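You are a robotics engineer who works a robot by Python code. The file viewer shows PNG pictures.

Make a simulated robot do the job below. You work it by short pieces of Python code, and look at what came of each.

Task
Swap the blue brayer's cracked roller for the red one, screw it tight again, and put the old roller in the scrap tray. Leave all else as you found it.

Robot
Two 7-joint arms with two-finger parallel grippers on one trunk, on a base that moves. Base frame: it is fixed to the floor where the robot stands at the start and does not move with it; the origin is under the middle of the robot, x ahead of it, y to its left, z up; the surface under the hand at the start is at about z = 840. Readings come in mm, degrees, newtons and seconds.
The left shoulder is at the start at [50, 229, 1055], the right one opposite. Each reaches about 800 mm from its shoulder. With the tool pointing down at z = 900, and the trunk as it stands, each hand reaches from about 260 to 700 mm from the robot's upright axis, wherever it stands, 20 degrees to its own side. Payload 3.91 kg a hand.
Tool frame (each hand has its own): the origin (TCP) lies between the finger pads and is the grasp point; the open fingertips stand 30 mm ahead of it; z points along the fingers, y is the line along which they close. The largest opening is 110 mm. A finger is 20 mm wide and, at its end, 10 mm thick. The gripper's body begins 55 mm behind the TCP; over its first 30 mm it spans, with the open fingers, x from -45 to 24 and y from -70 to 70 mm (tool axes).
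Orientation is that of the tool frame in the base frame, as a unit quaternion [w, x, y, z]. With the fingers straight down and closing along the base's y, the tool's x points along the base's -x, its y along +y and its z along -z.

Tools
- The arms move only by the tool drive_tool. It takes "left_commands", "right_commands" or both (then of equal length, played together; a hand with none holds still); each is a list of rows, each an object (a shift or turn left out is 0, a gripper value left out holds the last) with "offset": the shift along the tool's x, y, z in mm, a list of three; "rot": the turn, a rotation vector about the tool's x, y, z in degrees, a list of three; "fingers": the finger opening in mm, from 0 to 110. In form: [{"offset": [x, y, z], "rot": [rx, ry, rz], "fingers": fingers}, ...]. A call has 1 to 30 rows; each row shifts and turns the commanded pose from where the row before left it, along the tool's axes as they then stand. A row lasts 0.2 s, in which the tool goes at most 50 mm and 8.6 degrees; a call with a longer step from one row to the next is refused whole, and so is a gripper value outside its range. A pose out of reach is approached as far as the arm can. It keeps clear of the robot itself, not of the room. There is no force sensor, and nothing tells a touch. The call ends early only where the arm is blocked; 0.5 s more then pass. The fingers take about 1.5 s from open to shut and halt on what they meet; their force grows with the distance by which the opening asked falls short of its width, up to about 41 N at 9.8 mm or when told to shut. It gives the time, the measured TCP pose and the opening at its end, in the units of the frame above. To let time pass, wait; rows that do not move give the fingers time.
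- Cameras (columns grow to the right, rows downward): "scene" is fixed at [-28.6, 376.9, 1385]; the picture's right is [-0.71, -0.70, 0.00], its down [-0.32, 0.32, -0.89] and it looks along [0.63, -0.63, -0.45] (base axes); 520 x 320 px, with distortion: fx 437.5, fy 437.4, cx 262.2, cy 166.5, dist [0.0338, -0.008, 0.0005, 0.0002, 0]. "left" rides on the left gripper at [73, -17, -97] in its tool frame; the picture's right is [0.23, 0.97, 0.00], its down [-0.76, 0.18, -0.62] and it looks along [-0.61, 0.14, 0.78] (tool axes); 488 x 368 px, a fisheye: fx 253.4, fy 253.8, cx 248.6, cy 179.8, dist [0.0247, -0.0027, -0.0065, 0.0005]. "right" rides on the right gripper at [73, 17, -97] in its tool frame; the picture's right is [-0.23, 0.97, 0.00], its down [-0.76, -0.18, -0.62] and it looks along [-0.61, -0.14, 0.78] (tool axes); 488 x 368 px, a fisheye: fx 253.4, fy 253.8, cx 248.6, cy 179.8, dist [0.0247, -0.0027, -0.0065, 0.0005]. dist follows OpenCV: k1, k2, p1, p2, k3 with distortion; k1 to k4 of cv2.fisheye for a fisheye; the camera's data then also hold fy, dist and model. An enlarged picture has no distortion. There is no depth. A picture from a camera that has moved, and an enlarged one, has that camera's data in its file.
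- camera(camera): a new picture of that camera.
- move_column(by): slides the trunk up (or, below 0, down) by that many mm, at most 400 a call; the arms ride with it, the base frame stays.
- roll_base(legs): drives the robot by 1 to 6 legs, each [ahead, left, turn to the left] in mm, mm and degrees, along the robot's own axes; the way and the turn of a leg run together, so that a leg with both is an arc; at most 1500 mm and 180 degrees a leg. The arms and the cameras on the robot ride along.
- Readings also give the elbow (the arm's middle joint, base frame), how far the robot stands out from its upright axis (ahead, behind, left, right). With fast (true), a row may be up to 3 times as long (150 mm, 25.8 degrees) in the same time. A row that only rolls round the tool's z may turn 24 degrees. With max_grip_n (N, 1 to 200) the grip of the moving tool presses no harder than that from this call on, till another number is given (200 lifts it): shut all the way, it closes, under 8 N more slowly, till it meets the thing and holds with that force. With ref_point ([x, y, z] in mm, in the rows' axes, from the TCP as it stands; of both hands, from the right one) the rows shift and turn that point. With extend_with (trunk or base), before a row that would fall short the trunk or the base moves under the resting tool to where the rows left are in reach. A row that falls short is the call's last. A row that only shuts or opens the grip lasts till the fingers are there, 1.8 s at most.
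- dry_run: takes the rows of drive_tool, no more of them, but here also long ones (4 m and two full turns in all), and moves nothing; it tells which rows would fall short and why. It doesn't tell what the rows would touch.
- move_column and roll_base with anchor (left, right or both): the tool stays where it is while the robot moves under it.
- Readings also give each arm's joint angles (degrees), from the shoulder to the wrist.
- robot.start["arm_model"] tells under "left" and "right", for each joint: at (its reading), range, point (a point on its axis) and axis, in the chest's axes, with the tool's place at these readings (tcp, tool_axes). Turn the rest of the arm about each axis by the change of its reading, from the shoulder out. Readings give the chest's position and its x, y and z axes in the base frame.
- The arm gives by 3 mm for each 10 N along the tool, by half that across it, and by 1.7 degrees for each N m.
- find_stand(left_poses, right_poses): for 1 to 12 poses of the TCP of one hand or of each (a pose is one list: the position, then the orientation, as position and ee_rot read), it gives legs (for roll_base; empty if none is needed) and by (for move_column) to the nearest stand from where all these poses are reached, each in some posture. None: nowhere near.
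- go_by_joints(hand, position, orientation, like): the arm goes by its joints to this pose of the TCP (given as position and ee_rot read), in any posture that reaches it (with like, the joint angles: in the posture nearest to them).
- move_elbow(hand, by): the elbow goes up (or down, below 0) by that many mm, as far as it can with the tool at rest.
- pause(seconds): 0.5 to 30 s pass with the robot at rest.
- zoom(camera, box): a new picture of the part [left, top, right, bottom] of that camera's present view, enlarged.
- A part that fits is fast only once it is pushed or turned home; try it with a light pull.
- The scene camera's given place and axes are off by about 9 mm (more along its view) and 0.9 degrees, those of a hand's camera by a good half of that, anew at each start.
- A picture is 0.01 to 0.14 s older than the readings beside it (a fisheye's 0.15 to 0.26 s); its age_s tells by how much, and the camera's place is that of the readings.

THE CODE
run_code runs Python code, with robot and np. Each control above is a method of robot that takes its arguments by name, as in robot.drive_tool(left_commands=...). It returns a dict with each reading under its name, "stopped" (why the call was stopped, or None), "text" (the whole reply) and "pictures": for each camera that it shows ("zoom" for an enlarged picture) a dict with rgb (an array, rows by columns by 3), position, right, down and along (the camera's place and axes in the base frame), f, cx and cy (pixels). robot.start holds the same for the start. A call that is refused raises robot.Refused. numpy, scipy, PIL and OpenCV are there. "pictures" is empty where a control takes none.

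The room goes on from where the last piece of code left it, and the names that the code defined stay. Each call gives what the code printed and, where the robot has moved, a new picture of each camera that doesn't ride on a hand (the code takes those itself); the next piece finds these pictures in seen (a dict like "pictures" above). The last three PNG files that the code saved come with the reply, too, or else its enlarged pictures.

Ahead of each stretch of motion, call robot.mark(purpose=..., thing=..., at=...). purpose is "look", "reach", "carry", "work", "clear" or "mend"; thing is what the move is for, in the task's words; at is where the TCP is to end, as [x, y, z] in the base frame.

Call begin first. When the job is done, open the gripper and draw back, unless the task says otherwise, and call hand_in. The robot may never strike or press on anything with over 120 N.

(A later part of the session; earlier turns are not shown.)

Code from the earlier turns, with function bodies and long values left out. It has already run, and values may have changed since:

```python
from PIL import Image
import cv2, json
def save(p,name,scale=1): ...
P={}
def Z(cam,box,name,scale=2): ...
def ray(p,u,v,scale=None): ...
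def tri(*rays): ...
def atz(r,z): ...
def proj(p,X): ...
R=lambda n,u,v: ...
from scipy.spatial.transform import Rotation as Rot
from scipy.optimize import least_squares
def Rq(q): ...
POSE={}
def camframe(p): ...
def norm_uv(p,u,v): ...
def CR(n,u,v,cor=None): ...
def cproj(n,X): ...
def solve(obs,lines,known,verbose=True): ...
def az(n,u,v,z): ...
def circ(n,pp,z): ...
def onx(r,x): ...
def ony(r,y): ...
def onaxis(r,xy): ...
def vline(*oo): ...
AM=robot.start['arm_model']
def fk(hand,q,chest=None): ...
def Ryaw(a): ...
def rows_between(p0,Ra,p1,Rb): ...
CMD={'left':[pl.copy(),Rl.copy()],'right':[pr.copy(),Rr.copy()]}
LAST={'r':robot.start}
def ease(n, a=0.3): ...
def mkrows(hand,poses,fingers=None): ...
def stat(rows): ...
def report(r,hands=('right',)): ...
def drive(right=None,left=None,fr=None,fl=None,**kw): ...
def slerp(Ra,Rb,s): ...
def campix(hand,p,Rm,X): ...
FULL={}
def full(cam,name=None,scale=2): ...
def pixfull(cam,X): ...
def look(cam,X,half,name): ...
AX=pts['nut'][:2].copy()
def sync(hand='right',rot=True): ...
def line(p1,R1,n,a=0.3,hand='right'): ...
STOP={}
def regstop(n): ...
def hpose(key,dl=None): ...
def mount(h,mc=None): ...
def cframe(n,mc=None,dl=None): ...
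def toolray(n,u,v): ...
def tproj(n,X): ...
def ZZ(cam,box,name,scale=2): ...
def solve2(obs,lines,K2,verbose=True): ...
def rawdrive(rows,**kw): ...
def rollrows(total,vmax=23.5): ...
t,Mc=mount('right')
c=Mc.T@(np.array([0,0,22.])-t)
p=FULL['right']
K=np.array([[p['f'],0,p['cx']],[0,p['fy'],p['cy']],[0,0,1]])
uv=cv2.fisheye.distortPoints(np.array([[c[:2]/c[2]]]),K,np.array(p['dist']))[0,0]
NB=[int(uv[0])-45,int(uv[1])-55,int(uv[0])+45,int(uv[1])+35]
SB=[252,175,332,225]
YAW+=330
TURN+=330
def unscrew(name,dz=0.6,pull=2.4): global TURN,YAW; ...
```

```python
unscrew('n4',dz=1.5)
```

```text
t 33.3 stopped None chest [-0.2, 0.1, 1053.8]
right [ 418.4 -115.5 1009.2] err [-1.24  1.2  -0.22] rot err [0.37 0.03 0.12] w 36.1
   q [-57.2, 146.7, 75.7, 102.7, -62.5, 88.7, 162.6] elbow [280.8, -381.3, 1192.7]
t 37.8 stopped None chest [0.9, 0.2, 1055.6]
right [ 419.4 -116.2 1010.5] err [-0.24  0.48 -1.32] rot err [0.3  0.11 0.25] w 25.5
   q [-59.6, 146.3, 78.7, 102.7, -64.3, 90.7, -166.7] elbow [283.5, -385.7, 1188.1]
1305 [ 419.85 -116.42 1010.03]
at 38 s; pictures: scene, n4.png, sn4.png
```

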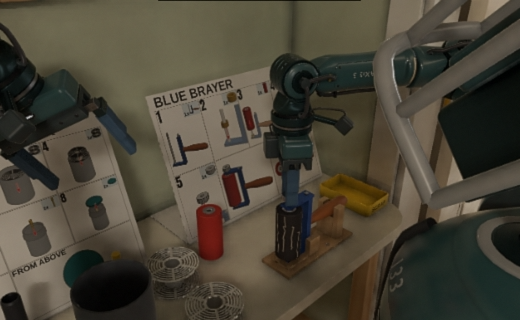

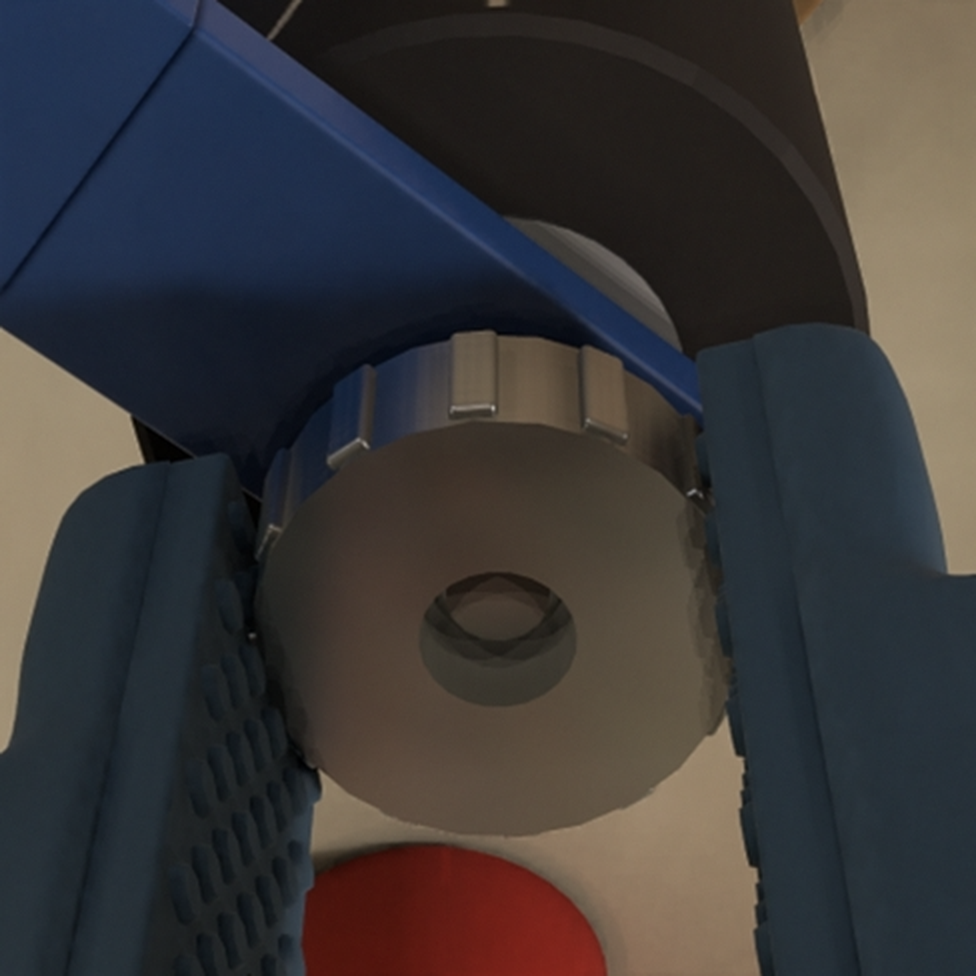

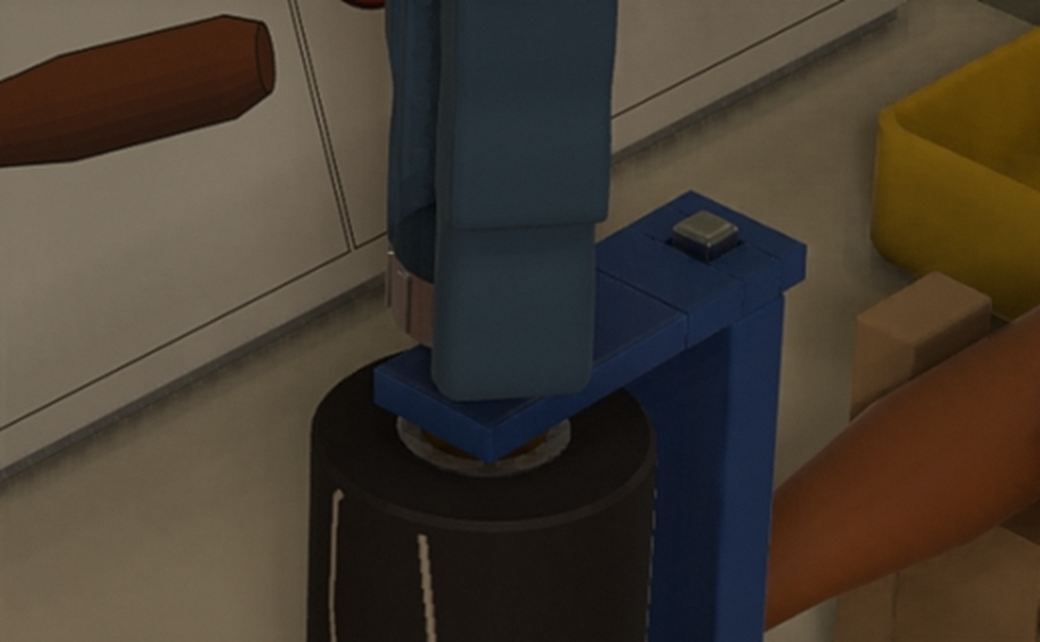

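```python
unscrew('n5',dz=1.4,pull=2.7)
```

```text
t 42.3 stopped None chest [0.6, -2.1, 1053.6]
right [ 419.4 -116.1 1009.6] err [-0.24  0.59 -0.82] rot err [ 0.46  0.1  -0.04] w 35.4
   q [-56.4, 146.9, 74.7, 102.7, -62.0, 88.1, 162.3] elbow [275.1, -381.7, 1201.4]
t 47.1 stopped None chest [0.6, -2.1, 1054.0]
right [ 418.9 -115.8 1011.8] err [-0.73  0.88 -1.32] rot err [0.5  0.21 0.25] w 25.4
   q [-58.9, 146.3, 78.2, 102.6, -63.6, 90.4, -166.9] elbow [283.7, -385.4, 1188.2]
1635 [ 418.46 -116.11 1011.76]
at 47 s; pictures: scene, n5.png, sn5.png
```

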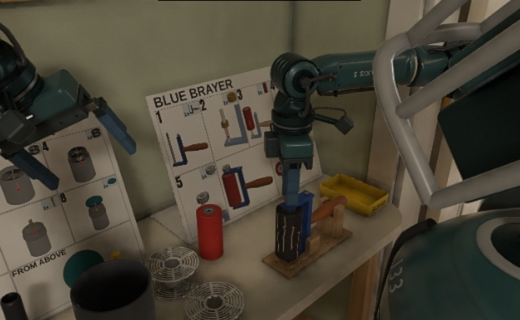

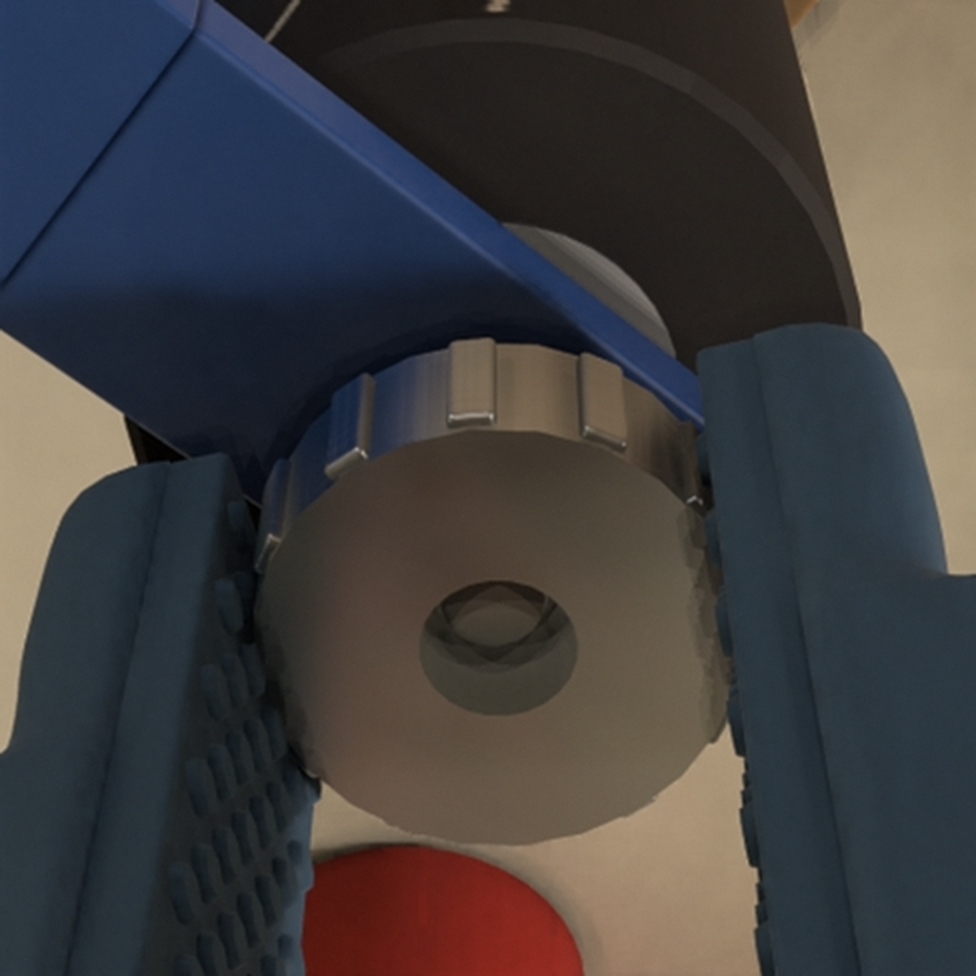

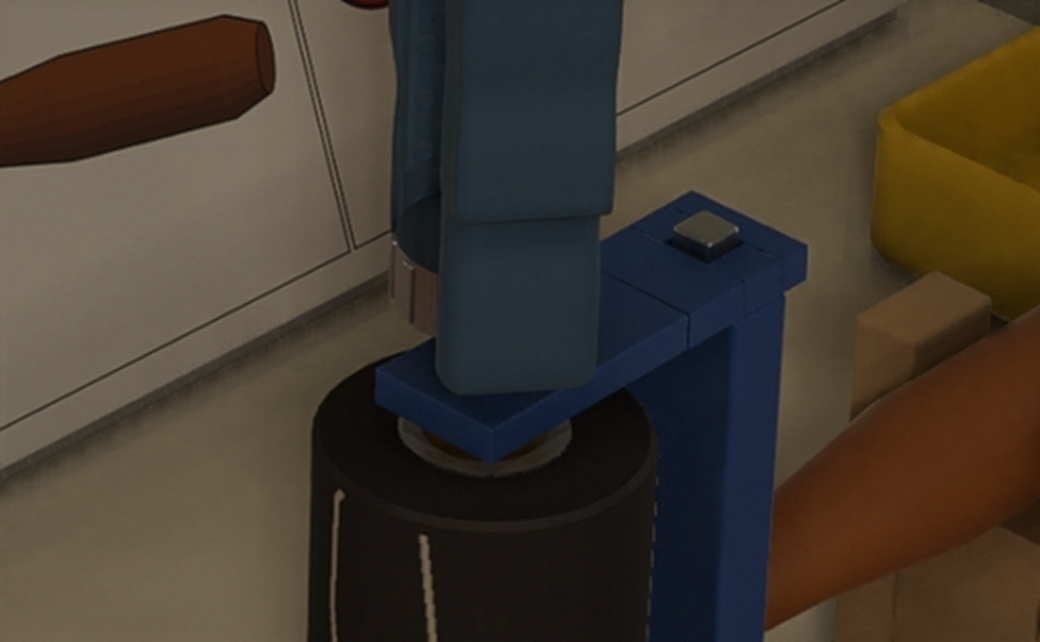

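```python
def crop(n,box,k=3,gain=1.0):
    im=Image.fromarray(np.clip(P[n]['rgb'].astype(float)*gain,0,255).astype(np.uint8)); s=P[n]['scale']
    return im.crop([int(b/s) for b in box]).resize((int((box[2]-box[0])*k),int((box[3]-box[1])*k)),Image.BICUBIC)
def strip(ims,name,cols=None):
    cols=cols or len(ims); w,h=ims[0].size; rows=-(-len(ims)//cols); o=Image.new('RGB',(w*cols,h*rows))
    for i,im in enumerate(ims): o.paste(im,((i%cols)*w,(i//cols)*h))
    o.save(name)
strip([crop(n,(370,220,450,420),3,2.2) for n in ('s4','sn3','sn4','sn5')],'a.png')
strip([crop(n,(400,550,600,740),2.4,2.2) for n in ('n2','n3','n4','n5')],'b.png',2)
look('left',[*AX,985],25,'l5')
```

```text
at 47 s; pictures: a.png, b.png, l5.png
```

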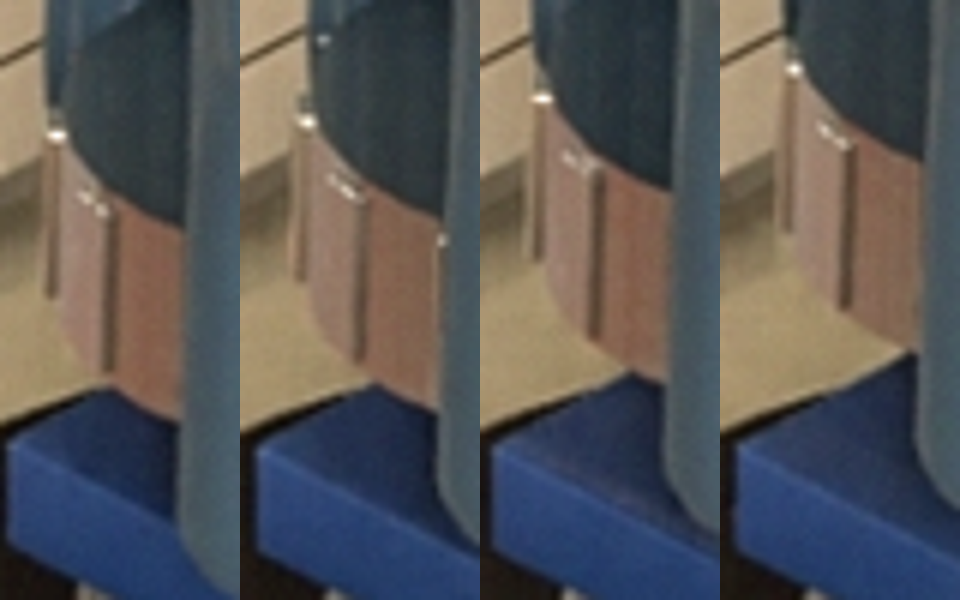

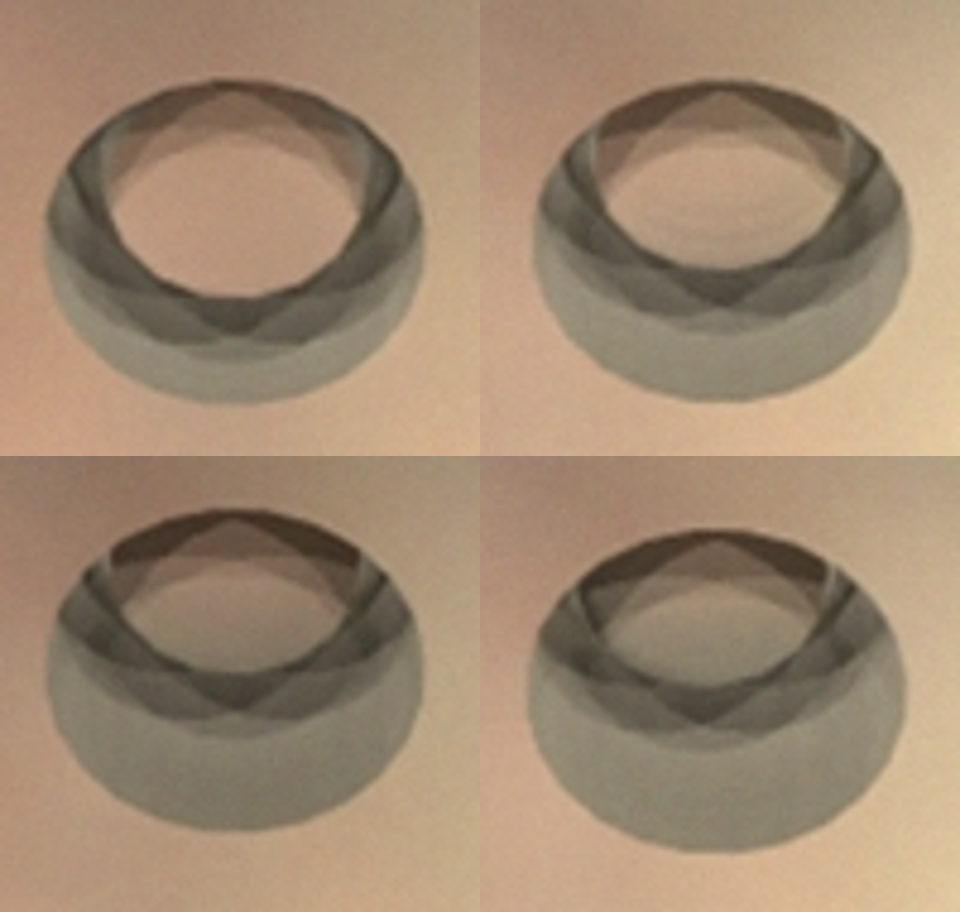

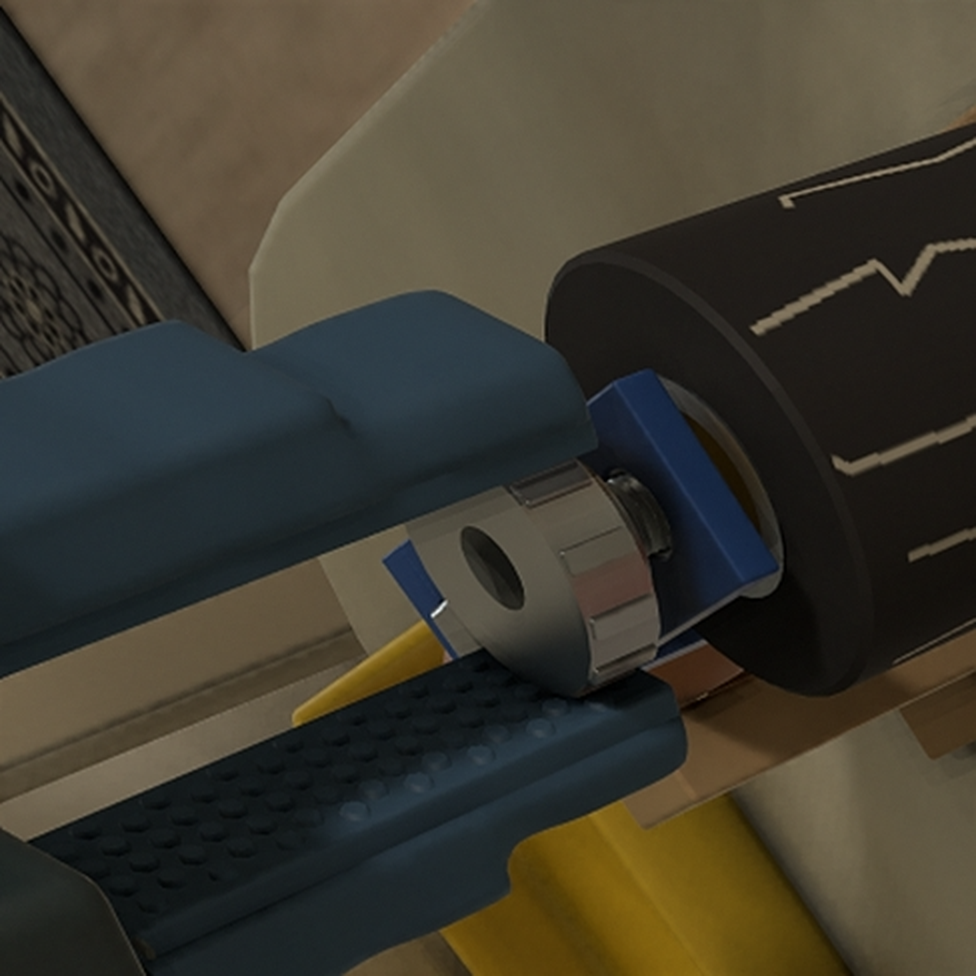

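```python
robot.mark(purpose='carry',thing='thumb nut (set aside on the table)',at=[425,-28,875])
r=rawdrive([{'offset':[0,0,-2]},{'offset':[0,0,-2.5]}])
ZZ('right',NB,'n6'); ZZ('scene',SB,'sn6'); look('left',[*AX,985],25,'l6')
```

```text
t 47.8 stopped None chest [0.6, -2.1, 1054.0]
right [ 419.1 -116.1 1017.6] err [-0.53  0.55 -0.02] rot err [0.5  0.21 0.25] w 25.4
   q [-58.5, 146.5, 78.4, 102.1, -63.2, 90.8, -167.0] elbow [281.6, -383.5, 1192.1]
at 48 s; pictures: scene, n6.png, sn6.png, l6.png
```

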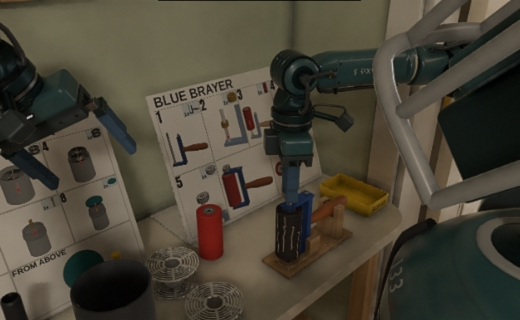

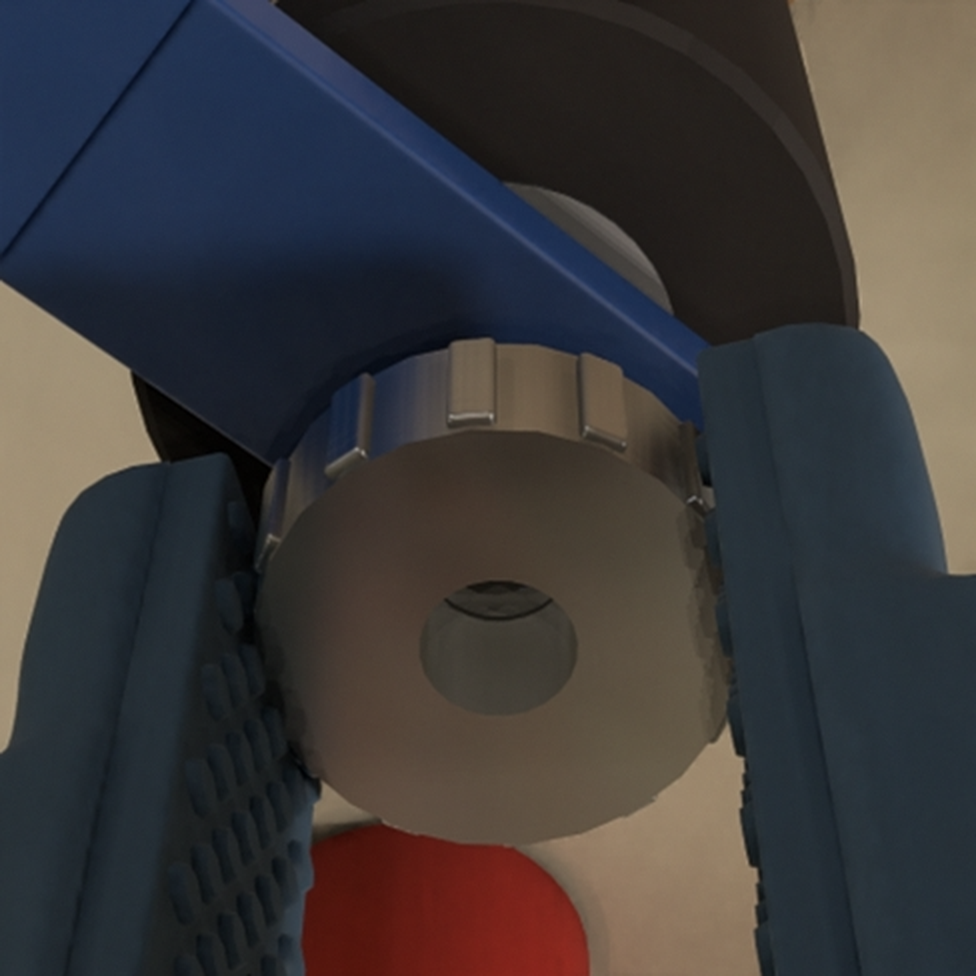

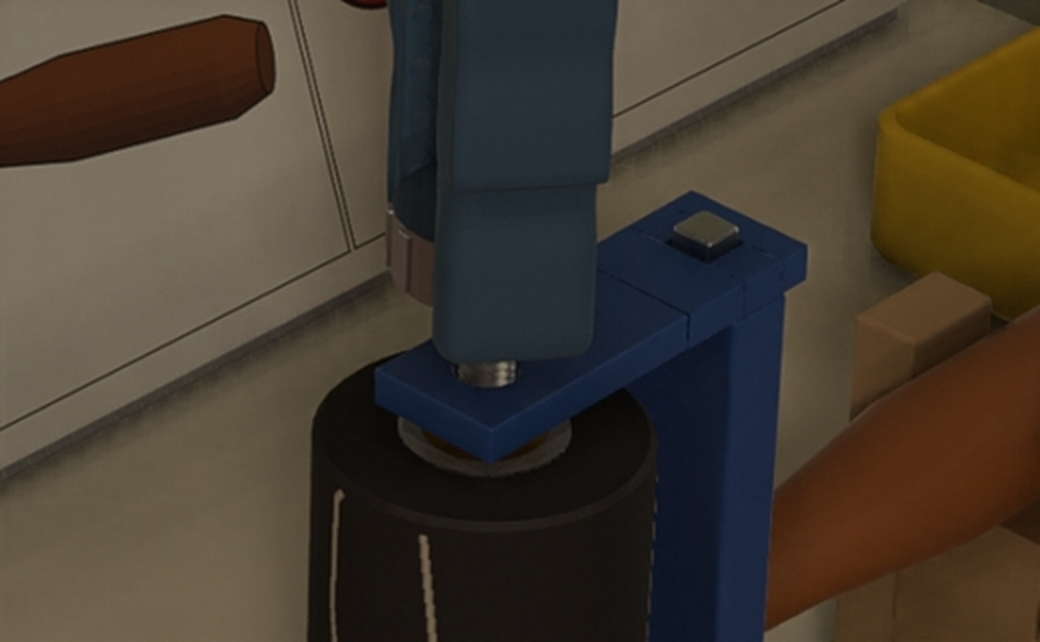

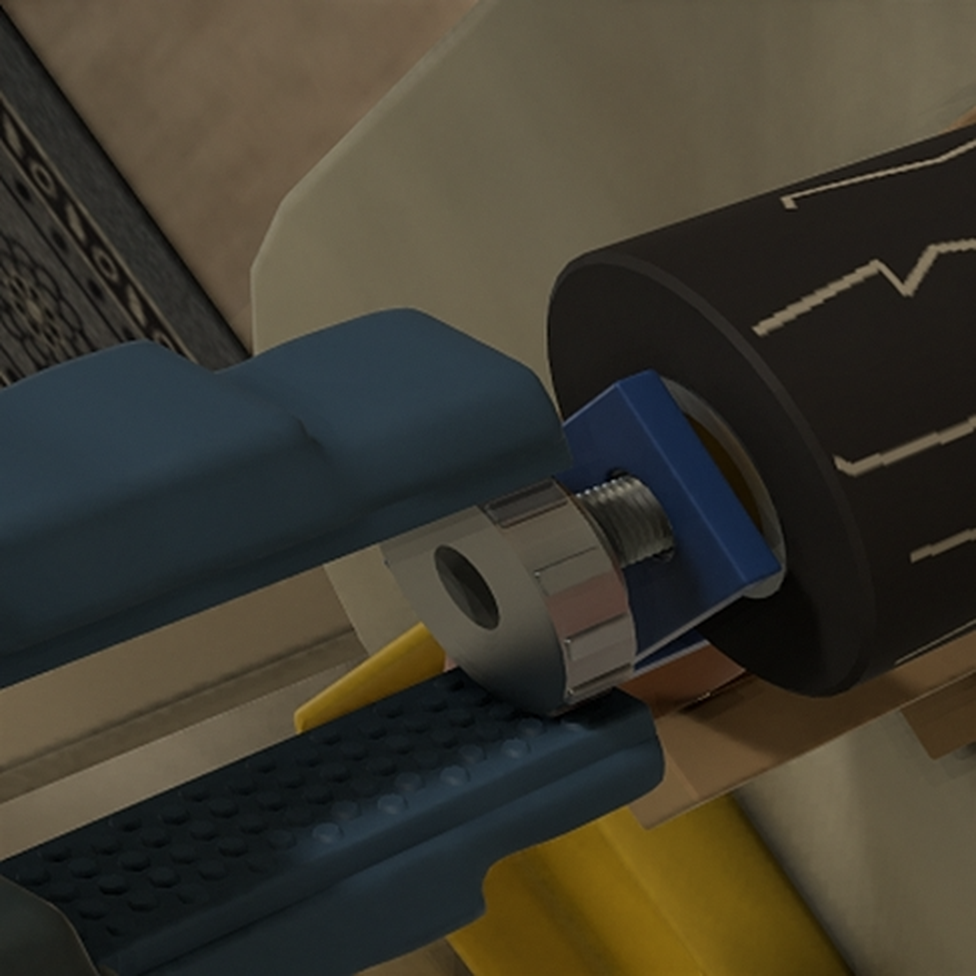

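```python
for n in ('r1a','r2a','r3b','r3c','n2','n3','n4','n5','n6'):
    p,Rm=hpose(STOP[n]); print(n,p,np.degrees(Rm[:2,2]),np.degrees(POSE[n][1][:2,2]),round(np.degrees(np.arctan2(-Rm[1,0],-Rm[0,0])),2))
print('cmd',CMD['right'][0],np.degrees(CMD['right'][1][:2,2]),np.degrees(np.arctan2(-CMD['right'][1][1,0],-CMD['right'][1][0,0])))
# nut in hand
X=tri(CR('n6',499,648),CR('l6',466,586)); p,Rm=hpose(STOP['n6']); print(X,Rm.T@(X[0]-p), [atz(toolray('n6',499,648),z) for z in (19,20)])
def curve(way,radii):
    way=[np.array(w,float) for w in way]; out=[way[0]]
    for i in range(1,len(way)-1):
        a,b,c=way[i-1],way[i],way[i+1]; ra,rc=(radii[i-1] if np.ndim(radii[i-1]) else (radii[i-1],)*2)
        p0=b+(a-b)/np.linalg.norm(a-b)*ra; p1=b+(c-b)/np.linalg.norm(c-b)*rc
        out+=list(np.linspace(out[-1],p0,20)[1:])
        out+=[(1-t)**2*p0+2*t*(1-t)*b+t*t*p1 for t in np.linspace(0,1,30)[1:]]
    out+=list(np.linspace(out[-1],way[-1],20)[1:]); out=np.array(out)
    L=np.r_[0,np.cumsum(np.linalg.norm(np.diff(out,axis=0),axis=1))]
    return (lambda s: np.array([np.interp(s*L[-1],L,out[:,k]) for k in range(3)])),L[-1]
def seg(n,i0,i1,a=0.25): return np.r_[np.zeros(i0),ease(i1-i0,a),np.ones(n-i1)]
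```

```text
r1a [ 419.19 -117.37 1049.02] [-0.01 -0.11] [-0.   -0.16] 89.88
r2a [ 419.65 -116.72 1005.62] [ 0.11 -0.3 ] [ 0.   -0.16] 89.98
r3b [ 419.51 -116.62 1005.9 ] [ 0.07 -0.07] [ 0.11 -0.11] -179.66
r3c [ 419.   -115.81 1005.64] [ 0.07 -0.  ] [ 0.15 -0.06] 45.36
n2 [ 419.85 -116.54 1006.37] [-0.13 -0.16] [-0.15  0.05] 53.22
n3 [ 419.15 -116.59 1008.95] [-0.09  0.1 ] [-0.1  0.2] 53.19
n4 [ 419.85 -116.42 1010.03] [-0.09 -0.19] [0. 0.] 53.41
n5 [ 418.46 -116.11 1011.76] [-0.09  0.02] [-0.1  0.2] 53.28
n6 [ 418.78 -116.28 1016.66] [0.02 0.11] [-0.1  0.2] 53.09
cmd [ 419.63 -116.65 1017.62] [ 0.11 -0.3 ] 52.9813376163935
(array([ 419.56, -115.9 ,  996.44]), [0.2, 0.2]) [-0.73 -0.42 20.22] [array([ 0.12, -0.08, 19.  ]), array([-0.5 , -0.22, 20.  ])]
at 48 s; pictures: none, as the robot has not moved
```

```python
YAW=53.1; CMD['right']=[np.array([419.05,-116.3,1016.8]),Ryaw(YAW)]
NUTP=np.array([425,-25,875.4])
p0=CMD['right'][0]
f,L=curve([p0,[419.05,-116.3,1055],[425,-25,1055],NUTP],[(22,35),(50,60)])
n=26; s=ease(n,0.3); sy=seg(n,1,21,0.14)
path=[(f(a),Ryaw(YAW+(-90-YAW)*b)) for a,b in zip(s,sy)]
for (p,_),b in zip(path,sy): print(p,round(YAW+(-90-YAW)*b))
print(stat(mkrows('right',path)),robot.dry_run(right_commands=mkrows('right',path))['text'])
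```

```text
[ 419.05 -116.3  1017.78] 53
[ 419.05 -116.3  1020.72] 52
[ 419.05 -116.3  1025.62] 47
[ 419.05 -116.3  1032.49] 40
[ 419.15 -114.82 1041.12] 31
[ 419.59 -107.97 1049.23] 23
[ 420.36  -96.16 1053.73] 15
[ 421.31  -81.56 1055.  ] 6
[ 422.31  -66.32 1054.5 ] -2
[ 423.27  -51.61 1050.62] -10
[ 424.07  -39.2  1041.91] -18
[ 424.62  -30.9  1029.17] -27
[ 424.9   -26.6  1014.53] -35
[425.   -25.07 999.32] -43
[425.   -25.   984.03] -52
[425.   -25.   968.74] -60
[425.   -25.   953.44] -68
[425.   -25.   938.15] -77
[425.   -25.   923.44] -84
[425.   -25.   910.69] -89
[425.   -25.   899.91] -90
[425.   -25.   891.09] -90
[425.   -25.   884.22] -90
[425.   -25.   879.32] -90
[425.   -25.   876.38] -90
[425.  -25.  875.4] -90
(26, np.float64(15.3), np.float64(8.3)) right hand would fall short: row 6, 7, 8, 9, 10, 11, 13, 20, 22, 26 (row 6: joint 2 at its end (1 is at the shoulder); short by 11.0 mm and 8.0 degrees; another posture of the arm reaches the last pose; with extend_with the robot looks for a place from which the rows are in reach)
at 48 s; pictures: scene
```

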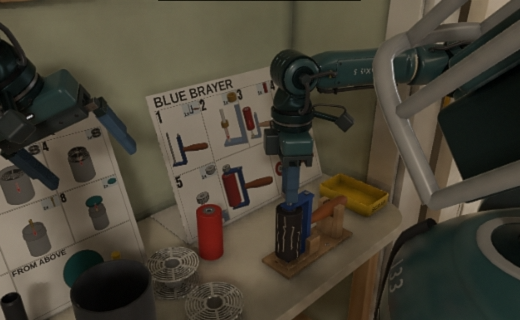

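```python
def ik(hand,p,Rm,q0,fix=None,chest=None):
    lo,hi=np.array(AM[hand]['range']).T
    def f(q):
        pp,RR,J=fk(hand,q,chest); r=np.r_[pp-p,np.degrees(Rot.from_matrix(RR@Rm.T).as_rotvec())*3]
        if fix is not None: r=np.r_[r,fix(q,J)]
        return np.r_[r,(q-q0)*1e-3]
    s=least_squares(f,np.clip(q0,lo+.01,hi-.01),bounds=(lo,hi)); return s.x,np.linalg.norm(s.fun[:-7]),fk(hand,s.x,chest)[2][3]
q0=np.array(LAST['r']['right_joint angles']); q0[6]=-30
targets={'axle1017':(419,-116,1017),'axle1110':(419,-116,1110),'nutp':(425,-25,875),'nutp up':(425,-25,1050),'red':(540,-30,945),'red up':(520,-45,1100),'rest':(537,-261,886),'tray':(468,-385,950)}
np.set_printoptions(precision=0)
for k,p in targets.items():
    print(k)
    for ez in (1250,1200,1150,1100,1050,1000):
        q,e,el=ik('right',np.array(p,float),Ryaw(-90),q0,lambda q,J:[(J[3][2]-ez)*0.3])
        print('   ',ez,q,round(e,1),el)
np.set_printoptions(precision=2)
```

```text
axle1017
    1250 [-50. 147.  68. 104. -57.  83. -28.] 10.2 [ 260. -382. 1224.]
    1200 [-57. 147.  76. 102. -62.  90. -25.] 0.1 [ 278. -382. 1200.]
    1150 [-66. 146.  88. 102. -68.  97. -21.] 3.9 [ 294. -387. 1163.]
    1100 [-66. 145.  88. 102. -68.  97. -21.] 18.8 [ 294. -388. 1163.]
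    1050 [-66. 145.  88. 103. -68.  96. -21.] 33.8 [ 293. -390. 1162.]
    1000 [-66. 145.  88. 103. -68.  96. -21.] 48.7 [ 292. -392. 1162.]
axle1110
    1250 [-49. 147.  81.  94. -55.  98. -28.] 13.9 [ 257. -381. 1229.]
    1200 [-57. 147.  91.  94. -60. 104. -25.] 10.7 [ 277. -381. 1202.]
    1150 [-65. 147. 101.  94. -65. 109. -22.] 15.2 [ 293. -381. 1174.]
    1100 [-66. 147. 103.  94. -66. 110. -21.] 25.1 [ 295. -382. 1169.]
    1050 [-66. 147. 103.  94. -66. 110. -21.] 38.4 [ 295. -382. 1169.]
    1000 [-66. 147. 103.  94. -66. 110. -21.] 52.6 [ 295. -382. 1169.]
nutp
    1250 [-66. 147.  66. 114. -77.  58. -15.] 68.4 [ 300. -383. 1157.]
    1200 [-66. 147.  66. 114. -77.  58. -15.] 63.8 [ 300. -383. 1157.]
    1150 [-66. 147.  66. 114. -77.  58. -15.] 62.5 [ 300. -383. 1157.]
    1100 [-66. 147.  66. 114. -77.  58. -15.] 64.8 [ 300. -383. 1157.]
    1050 [-66. 147.  65. 114. -77.  58. -15.] 70.2 [ 300. -383. 1157.]
    1000 [-66. 147.  65. 114. -77.  58. -15.] 78.2 [ 300. -383. 1157.]
nutp up
    1250 [-58. 147.  84. 105. -62.  81. -19.] 60.1 [ 281. -381. 1196.]
    1200 [-62. 147.  88. 104. -64.  83. -18.] 57.3 [ 288. -381. 1183.]
    1150 [-65. 147.  92. 104. -67.  86. -16.] 57.4 [ 296. -381. 1168.]
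    1100 [-66. 147.  93. 104. -67.  86. -16.] 60.5 [ 297. -381. 1166.]
    1050 [-66. 147.  93. 104. -67.  86. -16.] 66.9 [ 297. -381. 1166.]
    1000 [-66. 147.  93. 104. -67.  86. -16.] 75.8 [ 297. -381. 1166.]
red
    1250 [-66. 147.  71.  97. -72.  63. -30.] 90.8 [ 299. -382. 1159.]
    1200 [-66. 147.  71.  97. -72.  63. -30.] 87.5 [ 299. -382. 1159.]
    1150 [-66. 147.  71.  97. -72.  63. -30.] 86.7 [ 299. -382. 1159.]
    1100 [-66. 147.  71.  97. -72.  63. -30.] 88.4 [ 299. -382. 1159.]
    1050 [-66. 147.  71.  97. -72.  63. -30.] 92.6 [ 299. -382. 1159.]
    1000 [-66. 147.  71.  97. -72.  63. -30.] 98.9 [ 299. -382. 1159.]
red up
    1250 [-59. 147.  86.  90. -65.  82. -32.] 84.0 [ 283. -381. 1192.]
    1200 [-62. 147.  89.  89. -67.  84. -31.] 82.0 [ 288. -381. 1183.]
    1150 [-64. 147.  92.  89. -69.  86. -30.] 82.1 [ 293. -381. 1173.]
    1100 [-66. 147.  94.  89. -71.  87. -30.] 84.5 [ 296. -381. 1166.]
    1050 [-66. 147.  94.  89. -71.  87. -30.] 89.2 [ 297. -381. 1166.]
    1000 [-66. 147.  94.  89. -71.  87. -30.] 96.1 [ 297. -381. 1166.]
rest
    1250 [-55. 147.  37.  84. -55.  63. -60.] 18.6 [ 278. -388. 1193.]
    1200 [-58. 147.  40.  82. -56.  66. -60.] 5.0 [ 283. -387. 1185.]
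    1150 [-65. 142.  54.  81. -67.  74. -56.] 0.0 [ 285. -408. 1150.]
    1100 [-66. 141.  56.  82. -68.  75. -56.] 14.0 [ 284. -412. 1147.]
    1050 [-66. 140.  56.  83. -69.  74. -55.] 28.9 [ 282. -414. 1146.]
    1000 [-66. 140.  56.  83. -69.  74. -55.] 43.8 [ 280. -417. 1145.]
tray
    1250 [-31. 140.  12.  91. -45.  66. -79.] 0.0 [ 191. -425. 1250.]
    1200 [-38. 128.  30.  91. -61.  77. -70.] 0.0 [ 185. -468. 1200.]
    1150 [-51. 120.  52.  91. -72.  87. -66.] 0.0 [ 187. -491. 1150.]
    1100 [-66. 116.  73.  92. -80.  95. -64.] 3.4 [ 191. -500. 1111.]
    1050 [-66. 115.  73.  92. -80.  94. -64.] 18.2 [ 188. -502. 1110.]
    1000 [-66. 114.  74.  93. -80.  94. -64.] 33.0 [ 185. -503. 1109.]
at 48 s; pictures: none, as the robot has not moved
```

```python
import copy
def best(hand,p,Rm,q0,free_j2=True):
    # posture with the largest margin to the joint limits
    lo,hi=np.array(AM[hand]['range']).T
    from scipy.optimize import minimize
    def con(x):
        pp,RR,J=fk(hand,x[:7]); return np.r_[pp-p,np.degrees(Rot.from_matrix(RR@Rm.T).as_rotvec())]
    s=minimize(lambda x:-x[7],np.r_[q0,0],constraints=[{'type':'eq','fun':con},{'type':'ineq','fun':lambda x:np.r_[x[:7]-lo,hi-x[:7]]-x[7]}],method='SLSQP',options={'maxiter':80})
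    return s.x[:7].round(),round(s.x[7],1),fk(hand,s.x[:7])[2][3].round(),s.success
np.set_printoptions(precision=0)
for z in (880,920,960,1000,1040,1080,1110): print('right axle',z,best('right',np.array([419,-116,z]),Ryaw(-90),q0))
print('right nutp2',best('right',np.array([520,-185,875]),Ryaw(-90),q0))
print('right plate',best('right',np.array([419,-140,995]),Ryaw(-90),q0))
ql=np.array(LAST['r']['left_joint angles']); ql[6]=0
for k,p in {'red':(540,-30,945),'red up':(520,-45,1100),'axle top':(419,-116,1095),'axle':(419,-116,965)}.items(): print('left',k,best('left',np.array(p,float),Ryaw(90),ql))
for th in (15,20,25):
    Rz=Rot.from_euler('z',-th,degrees=True).as_matrix()
    for k,p in targets.items():
        b=best('right',Rz@np.array(p,float),Rz@Ryaw(-90),q0); print(th,k,b[0],b[1],Rz.T@b[2])
np.set_printoptions(precision=2)
```

```text
right axle 880 (array([-67., 148.,  65., 109., -75.,  73., -20.]), np.float64(-0.6), array([ 302., -380., 1155.]), True)
right axle 920 (array([-65., 146.,  70., 108., -72.,  79., -21.]), np.float64(0.8), array([ 296., -386., 1161.]), True)
right axle 960 (array([-65., 146.,  77., 106., -70.,  86., -21.]), np.float64(1.4), array([ 292., -388., 1165.]), True)
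right axle 1000 (array([-65., 146.,  83., 103., -68.,  93., -22.]), np.float64(1.4), array([ 292., -388., 1167.]), True)
right axle 1040 (array([-65., 147.,  90., 100., -67., 100., -22.]), np.float64(0.3), array([ 294., -383., 1170.]), True)
right axle 1080 (array([-60., 148.,  90.,  95., -63., 103., -24.]), np.float64(-1.3), array([ 287., -375., 1193.]), True)
right axle 1110 (array([-56., 150.,  90.,  91., -60., 106., -25.]), np.float64(-2.9), array([ 281., -367., 1209.]), True)
right nutp2 (array([-67., 148.,  57.,  86., -68.,  72., -44.]), np.float64(-1.3), array([ 305., -378., 1150.]), True)
right plate (array([-61., 142.,  78., 105., -67.,  90., -25.]), np.float64(5.0), array([ 276., -404., 1175.]), True)
left red (array([102.,  -1., -95.,  55., -78.,  93., -35.]), np.float64(22.2), array([ 353.,  205., 1116.]), True)
left red up (array([ 122.,  -11., -108.,   36.,  -52.,  103.,  -44.]), np.float64(12.1), array([ 307.,  152., 1211.]), True)
left axle top (array([122., -10., -90.,  57., -60., 102., -19.]), np.float64(12.6), array([ 305.,  153., 1214.]), True)
left axle (array([105.,  -6., -90.,  73., -75.,  93., -11.]), np.float64(16.6), array([ 345.,  175., 1135.]), True)
15 axle1017 [-46. 127.  67. 116. -61.  92. -17.] 19.9 [ 315. -397. 1189.]
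15 axle1110 [-36. 133.  67. 104. -51. 101. -22.] 14.3 [ 295. -381. 1232.]
15 nutp [-64. 145.  61. 114. -75.  70.  -5.] 2.4 [ 381. -306. 1163.]
15 nutp up [-62. 143.  89. 103. -64. 101.  -7.] 4.1 [ 373. -314. 1177.]
15 red [-66. 147.  69.  86. -70.  85. -27.] -0.4 [ 389. -289. 1157.]
15 red up [-62. 148.  90.  77. -69. 109. -26.] -1.0 [ 378. -288. 1183.]
15 rest [-42. 123.  28.  97. -67.  69. -52.] 23.7 [ 301. -419. 1175.]
15 tray [-57.  90.  72. 103. -87. 106. -62.] 9.5 [ 204. -503. 1059.]
20 axle1017 [-33. 123.  54. 120. -59.  90. -17.] 24.3 [ 314. -398. 1199.]
20 axle1110 [-22. 130.  53. 108. -48.  98. -23.] 17.1 [ 288. -382. 1246.]
20 nutp [-58. 139.  54. 118. -74.  68.  -3.] 7.7 [ 392. -303. 1174.]
20 nutp up [-55. 136.  83. 108. -61.  98.  -6.] 10.5 [ 379. -317. 1188.]
20 red [-60. 141.  61.  91. -67.  81. -25.] 5.9 [ 397. -292. 1172.]
20 red up [-58. 141.  86.  83. -67. 109. -24.] 6.4 [ 388. -295. 1187.]
20 rest [-33. 114.  22. 101. -72.  73. -50.] 33.2 [ 303. -432. 1156.]
20 tray [-61.  81.  81. 106. -89. 110. -63.] 5.1 [ 208. -497. 1038.]
25 axle1017 [-27. 115.  50. 123. -60.  93. -14.] 20.5 [ 329. -402. 1179.]
25 axle1110 [ -9. 128.  38. 111. -45.  96. -24.] 18.6 [ 283. -380. 1252.]
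25 nutp [-53. 134.  48. 123. -75.  66.  -1.] 13.4 [ 401. -302. 1180.]
25 nutp up [-49. 130.  76. 112. -59.  97.  -4.] 16.7 [ 387. -319. 1192.]
25 red [-54. 135.  54.  97. -66.  80. -24.] 12.2 [ 404. -295. 1181.]
25 red up [-45. 135.  69.  88. -60. 103. -25.] 12.0 [ 383. -301. 1213.]
25 rest [-12. 108.   3. 105. -75.  76. -49.] 38.9 [ 303. -436. 1145.]
25 tray [-64.  73.  87. 108. -90. 113. -64.] 1.9 [ 211. -488. 1022.]
at 48 s; pictures: none, as the robot has not moved
```

```python
print('fork far post',tri(CR('s3b',858,313),CR('r0b',822,435)),tri(CR('s3b',935,272),CR('r0b',752,450)))
print('handle end',tri(CR('r0b',592,372),CR('l0a',375,540)), onx(CR('s0w',495,455),419))
print('rest',tri(CR('r0d',390,670),CR('l0a',616,847)),tri(CR('r0d',619,632),CR('l0a',661,857)),tri(CR('r0d',340,460),CR('l0b',332,897)))
NUTP=np.array([495,-318,875.4])
f,L=curve([p0,[419.05,-116.3,1048],[495,-318,1040],NUTP],[(18,40),(70,80)])
n=27; s=ease(n,0.28); sy=seg(n,2,22,0.14)
path=[(f(a),Ryaw(YAW+(-90-YAW)*b)) for a,b in zip(s,sy)]
q=np.array(LAST['r']['right_joint angles'])
for (p,Rm),b in zip(path,sy):
    q,e,el=ik('right',p,Rm,q); print(p.round(),round(YAW+(-90-YAW)*b),q.round(),el.round(),round(e,1))
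print(stat(mkrows('right',path)),robot.dry_run(right_commands=mkrows('right',path))['text'])
```

```text
fork far post (array([ 444.7 , -232.22,  920.14]), [0.2, 0.2]) (array([ 444.38, -250.96,  920.04]), [0.3, 0.3])
handle end (array([ 416.84, -287.03,  915.41]), [0.0, 0.0]) [ 419.   -284.76  917.54]
rest (array([ 553.69, -276.56,  854.5 ]), [0.6, 0.6]) (array([ 553.49, -247.42,  855.89]), [1.0, 1.0]) (array([ 523.5 , -276.42,  854.87]), [0.2, 0.2])
[ 419. -116. 1018.] 53 [ -58.  147.   78.  102.  -63.   91. -167.] [ 281. -383. 1193.] 0.0
[ 419. -116. 1022.] 53 [ -58.  147.   79.  102.  -63.   92. -167.] [ 281. -383. 1195.] 0.0
[ 419. -116. 1028.] 52 [ -57.  147.   79.  101.  -62.   92. -166.] [ 279. -382. 1198.] 0.0
[ 420. -118. 1037.] 47 [ -56.  147.   79.  100.  -61.   93. -162.] [ 277. -381. 1202.] 0.0
[ 423. -127. 1043.] 40 [ -55.  146.   78.   99.  -60.   93. -157.] [ 272. -385. 1206.] 0.0
[ 428. -139. 1046.] 31 [ -54.  145.   76.   98.  -60.   94. -151.] [ 266. -391. 1207.] 0.0
[ 434. -155. 1046.] 23 [ -53.  143.   75.   98.  -60.   94. -145.] [ 261. -399. 1206.] 0.0
[ 440. -173. 1046.] 15 [ -52.  141.   73.   97.  -61.   94. -140.] [ 255. -407. 1205.] 0.0
[ 447. -191. 1045.] 6 [ -52.  140.   71.   96.  -61.   94. -135.] [ 249. -415. 1203.] 0.0
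[ 454. -209. 1044.] -2 [ -51.  138.   70.   95.  -62.   94. -129.] [ 244. -422. 1201.] 0.0
[ 461. -227. 1044.] -10 [ -51.  137.   68.   93.  -62.   95. -124.] [ 239. -428. 1200.] 0.0
[ 467. -245. 1043.] -18 [ -50.  136.   66.   91.  -63.   95. -119.] [ 235. -433. 1198.] 0.0
[ 474. -263. 1042.] -27 [ -50.  135.   65.   90.  -63.   95. -114.] [ 232. -437. 1196.] 0.0
[ 481. -280. 1037.] -35 [ -50.  134.   63.   88.  -64.   95. -109.] [ 229. -441. 1193.] 0.0
[ 486. -295. 1027.] -43 [ -50.  133.   61.   87.  -65.   94. -103.] [ 227. -445. 1189.] 0.0
[ 491. -307. 1013.] -52 [-51. 132.  60.  86. -66.  92. -97.] [ 227. -449. 1184.] 0.0
[ 493. -314.  995.] -60 [-52. 131.  58.  87. -66.  90. -89.] [ 227. -452. 1178.] 0.0
[ 495. -317.  976.] -68 [-53. 130.  56.  88. -67.  87. -81.] [ 227. -455. 1173.] 0.0
[ 495. -318.  957.] -77 [-54. 130.  55.  89. -68.  84. -72.] [ 229. -456. 1169.] 0.0
[ 495. -318.  938.] -84 [-56. 130.  53.  90. -69.  82. -65.] [ 231. -457. 1164.] 0.0
[ 495. -318.  921.] -89 [-57. 130.  52.  91. -69.  79. -60.] [ 233. -457. 1159.] 0.0
[ 495. -318.  907.] -90 [-58. 130.  52.  91. -70.  78. -58.] [ 235. -457. 1155.] 0.0
[ 495. -318.  896.] -90 [-59. 130.  51.  91. -71.  76. -58.] [ 237. -458. 1151.] 0.0
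[ 495. -318.  887.] -90 [-60. 130.  51.  91. -71.  75. -58.] [ 238. -458. 1148.] 0.0
[ 495. -318.  880.] -90 [-61. 130.  51.  91. -72.  74. -58.] [ 239. -457. 1146.] 0.0
[ 495. -318.  877.] -90 [-61. 130.  51.  92. -72.  74. -58.] [ 240. -457. 1144.] 0.0
[ 495. -318.  875.] -90 [-61. 130.  51.  92. -72.  74. -58.] [ 240. -457. 1144.] 0.0
(27, np.float64(19.2), np.float64(8.3)) every row is in reach
at 48 s; pictures: scene
```

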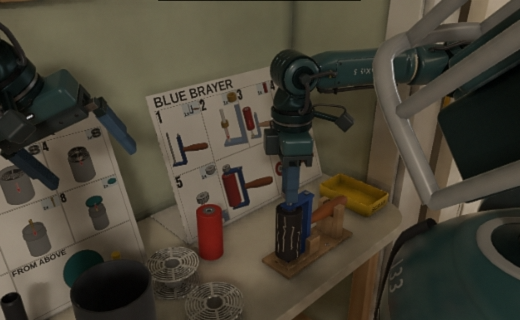

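```python
robot.mark(purpose='carry',thing='thumb nut (set aside on the table)',at=list(map(float,NUTP)))
r=drive(right=path); YAW=-90
ZZ('right',NB,'n7'); full('right','r7'); ZZ('scene',[252,175,352,237],'s7')
print(hpose(STOP['n7'])[0])
```

```text
t 53.3 stopped None chest [0.6, -2.1, 1053.6]
right [ 495.5 -318.5  877. ] err [ 0.5 -0.5  1.6] rot err [-0.08  0.24  0.16] w 0.0
   q [-57.6, 132.1, 44.4, 91.4, -68.0, 70.6, -59.2] elbow [240.9, -452.0, 1162.1]
[ 495.56 -317.69  876.05]
at 53 s; pictures: scene, n7.png, r7.png, s7.png
```

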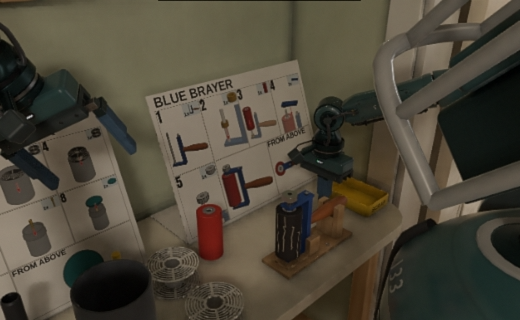

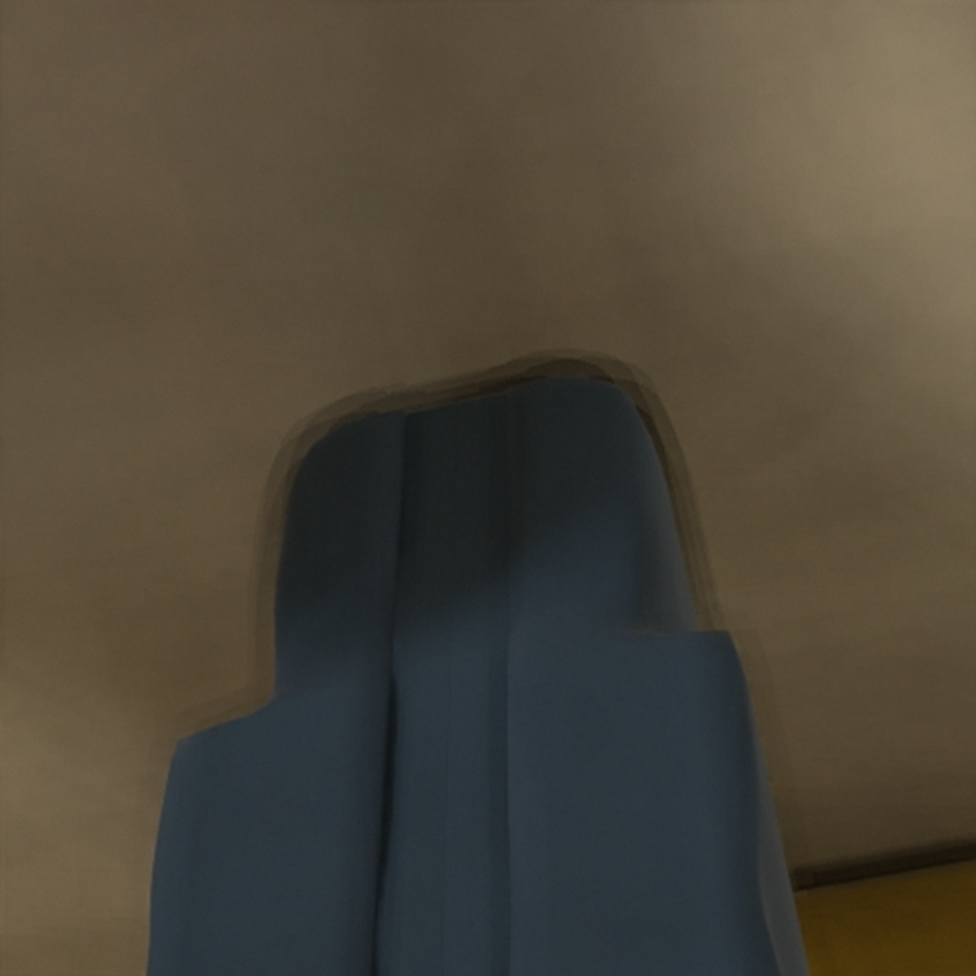

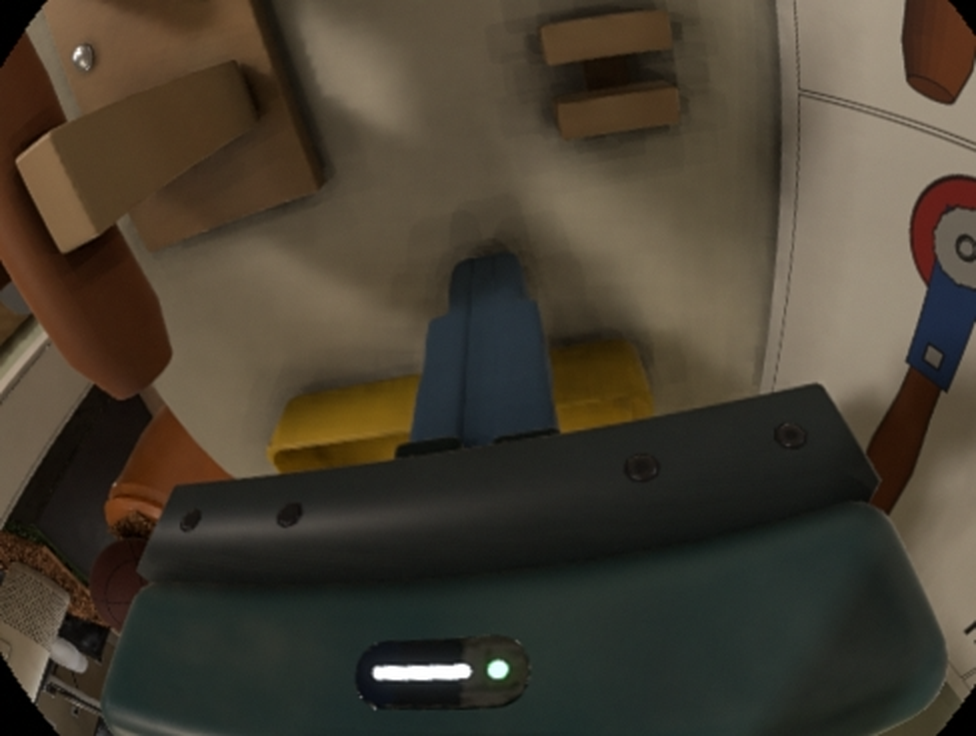

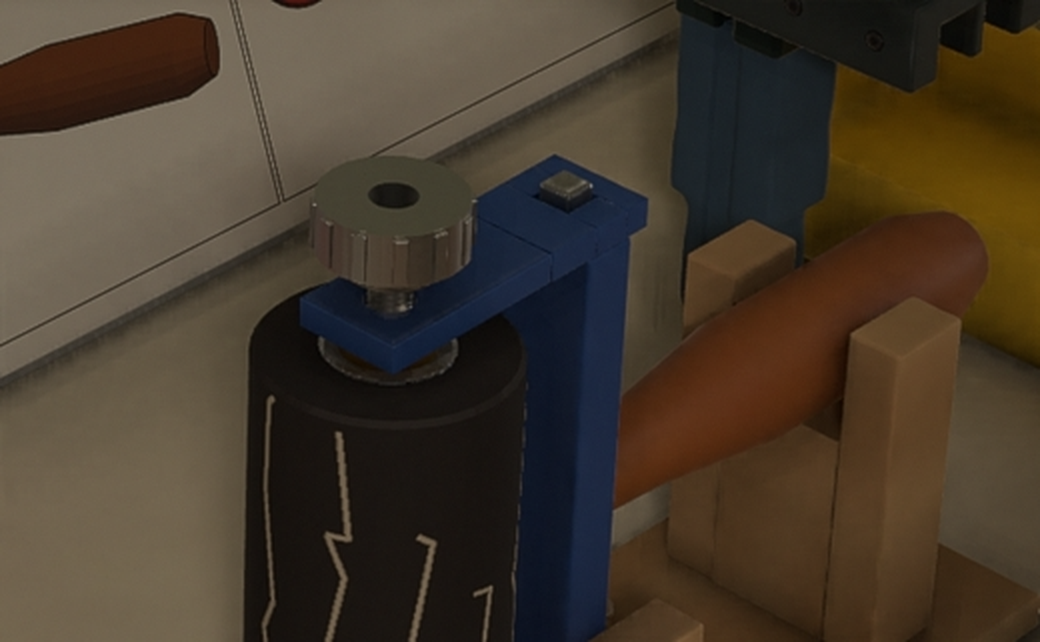

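```python
ZZ('scene',SB,'s8'); look('left',[*AX,985],25,'l8')
strip([crop(n,(280,150,840,560),0.9,1.8) for n in ('sn4','sn5','sn6','s8')],'a.png',2)
print(LAST['r']['text'])
```

```text
clock: 53.3
left_position: [521.0, 186.0, 1134.0]
left_ee_rot: [0.078, 0.288, 0.922, -0.247]
left_gripper_width: 110.1
left_joint angles: [108.1, 37.0, -72.5, 66.2, -61.6, 103.0, -172.4]
left_elbow: [293.8, 397.3, 1139.5]
right_position: [495.5, -318.5, 877.0]
right_ee_rot: [-0.001, 0.706, 0.708, -0.002]
right_gripper_width: 0.0
right_joint angles: [-57.6, 132.1, 44.4, 91.4, -68.0, 70.6, -59.2]
right_elbow: [240.9, -452.0, 1162.1]
right joints allow a turn about the tool's z of: [240.0, -110.0]
trunk travel left (down, up): [-275.0, 228.0]
robot x, y, heading: [-0.4, -0.2, -0.2]
stands out: [572.0, 295.0, 468.0, 523.0]
chest position: [0.6, -2.1, 1053.6]
chest axes: [[1.0, 0.0, 0.0], [0.0, 1.0, 0.0], [0.0, 0.0, 1.0]]
at 53 s; pictures: s8.png, l8.png, a.png
```

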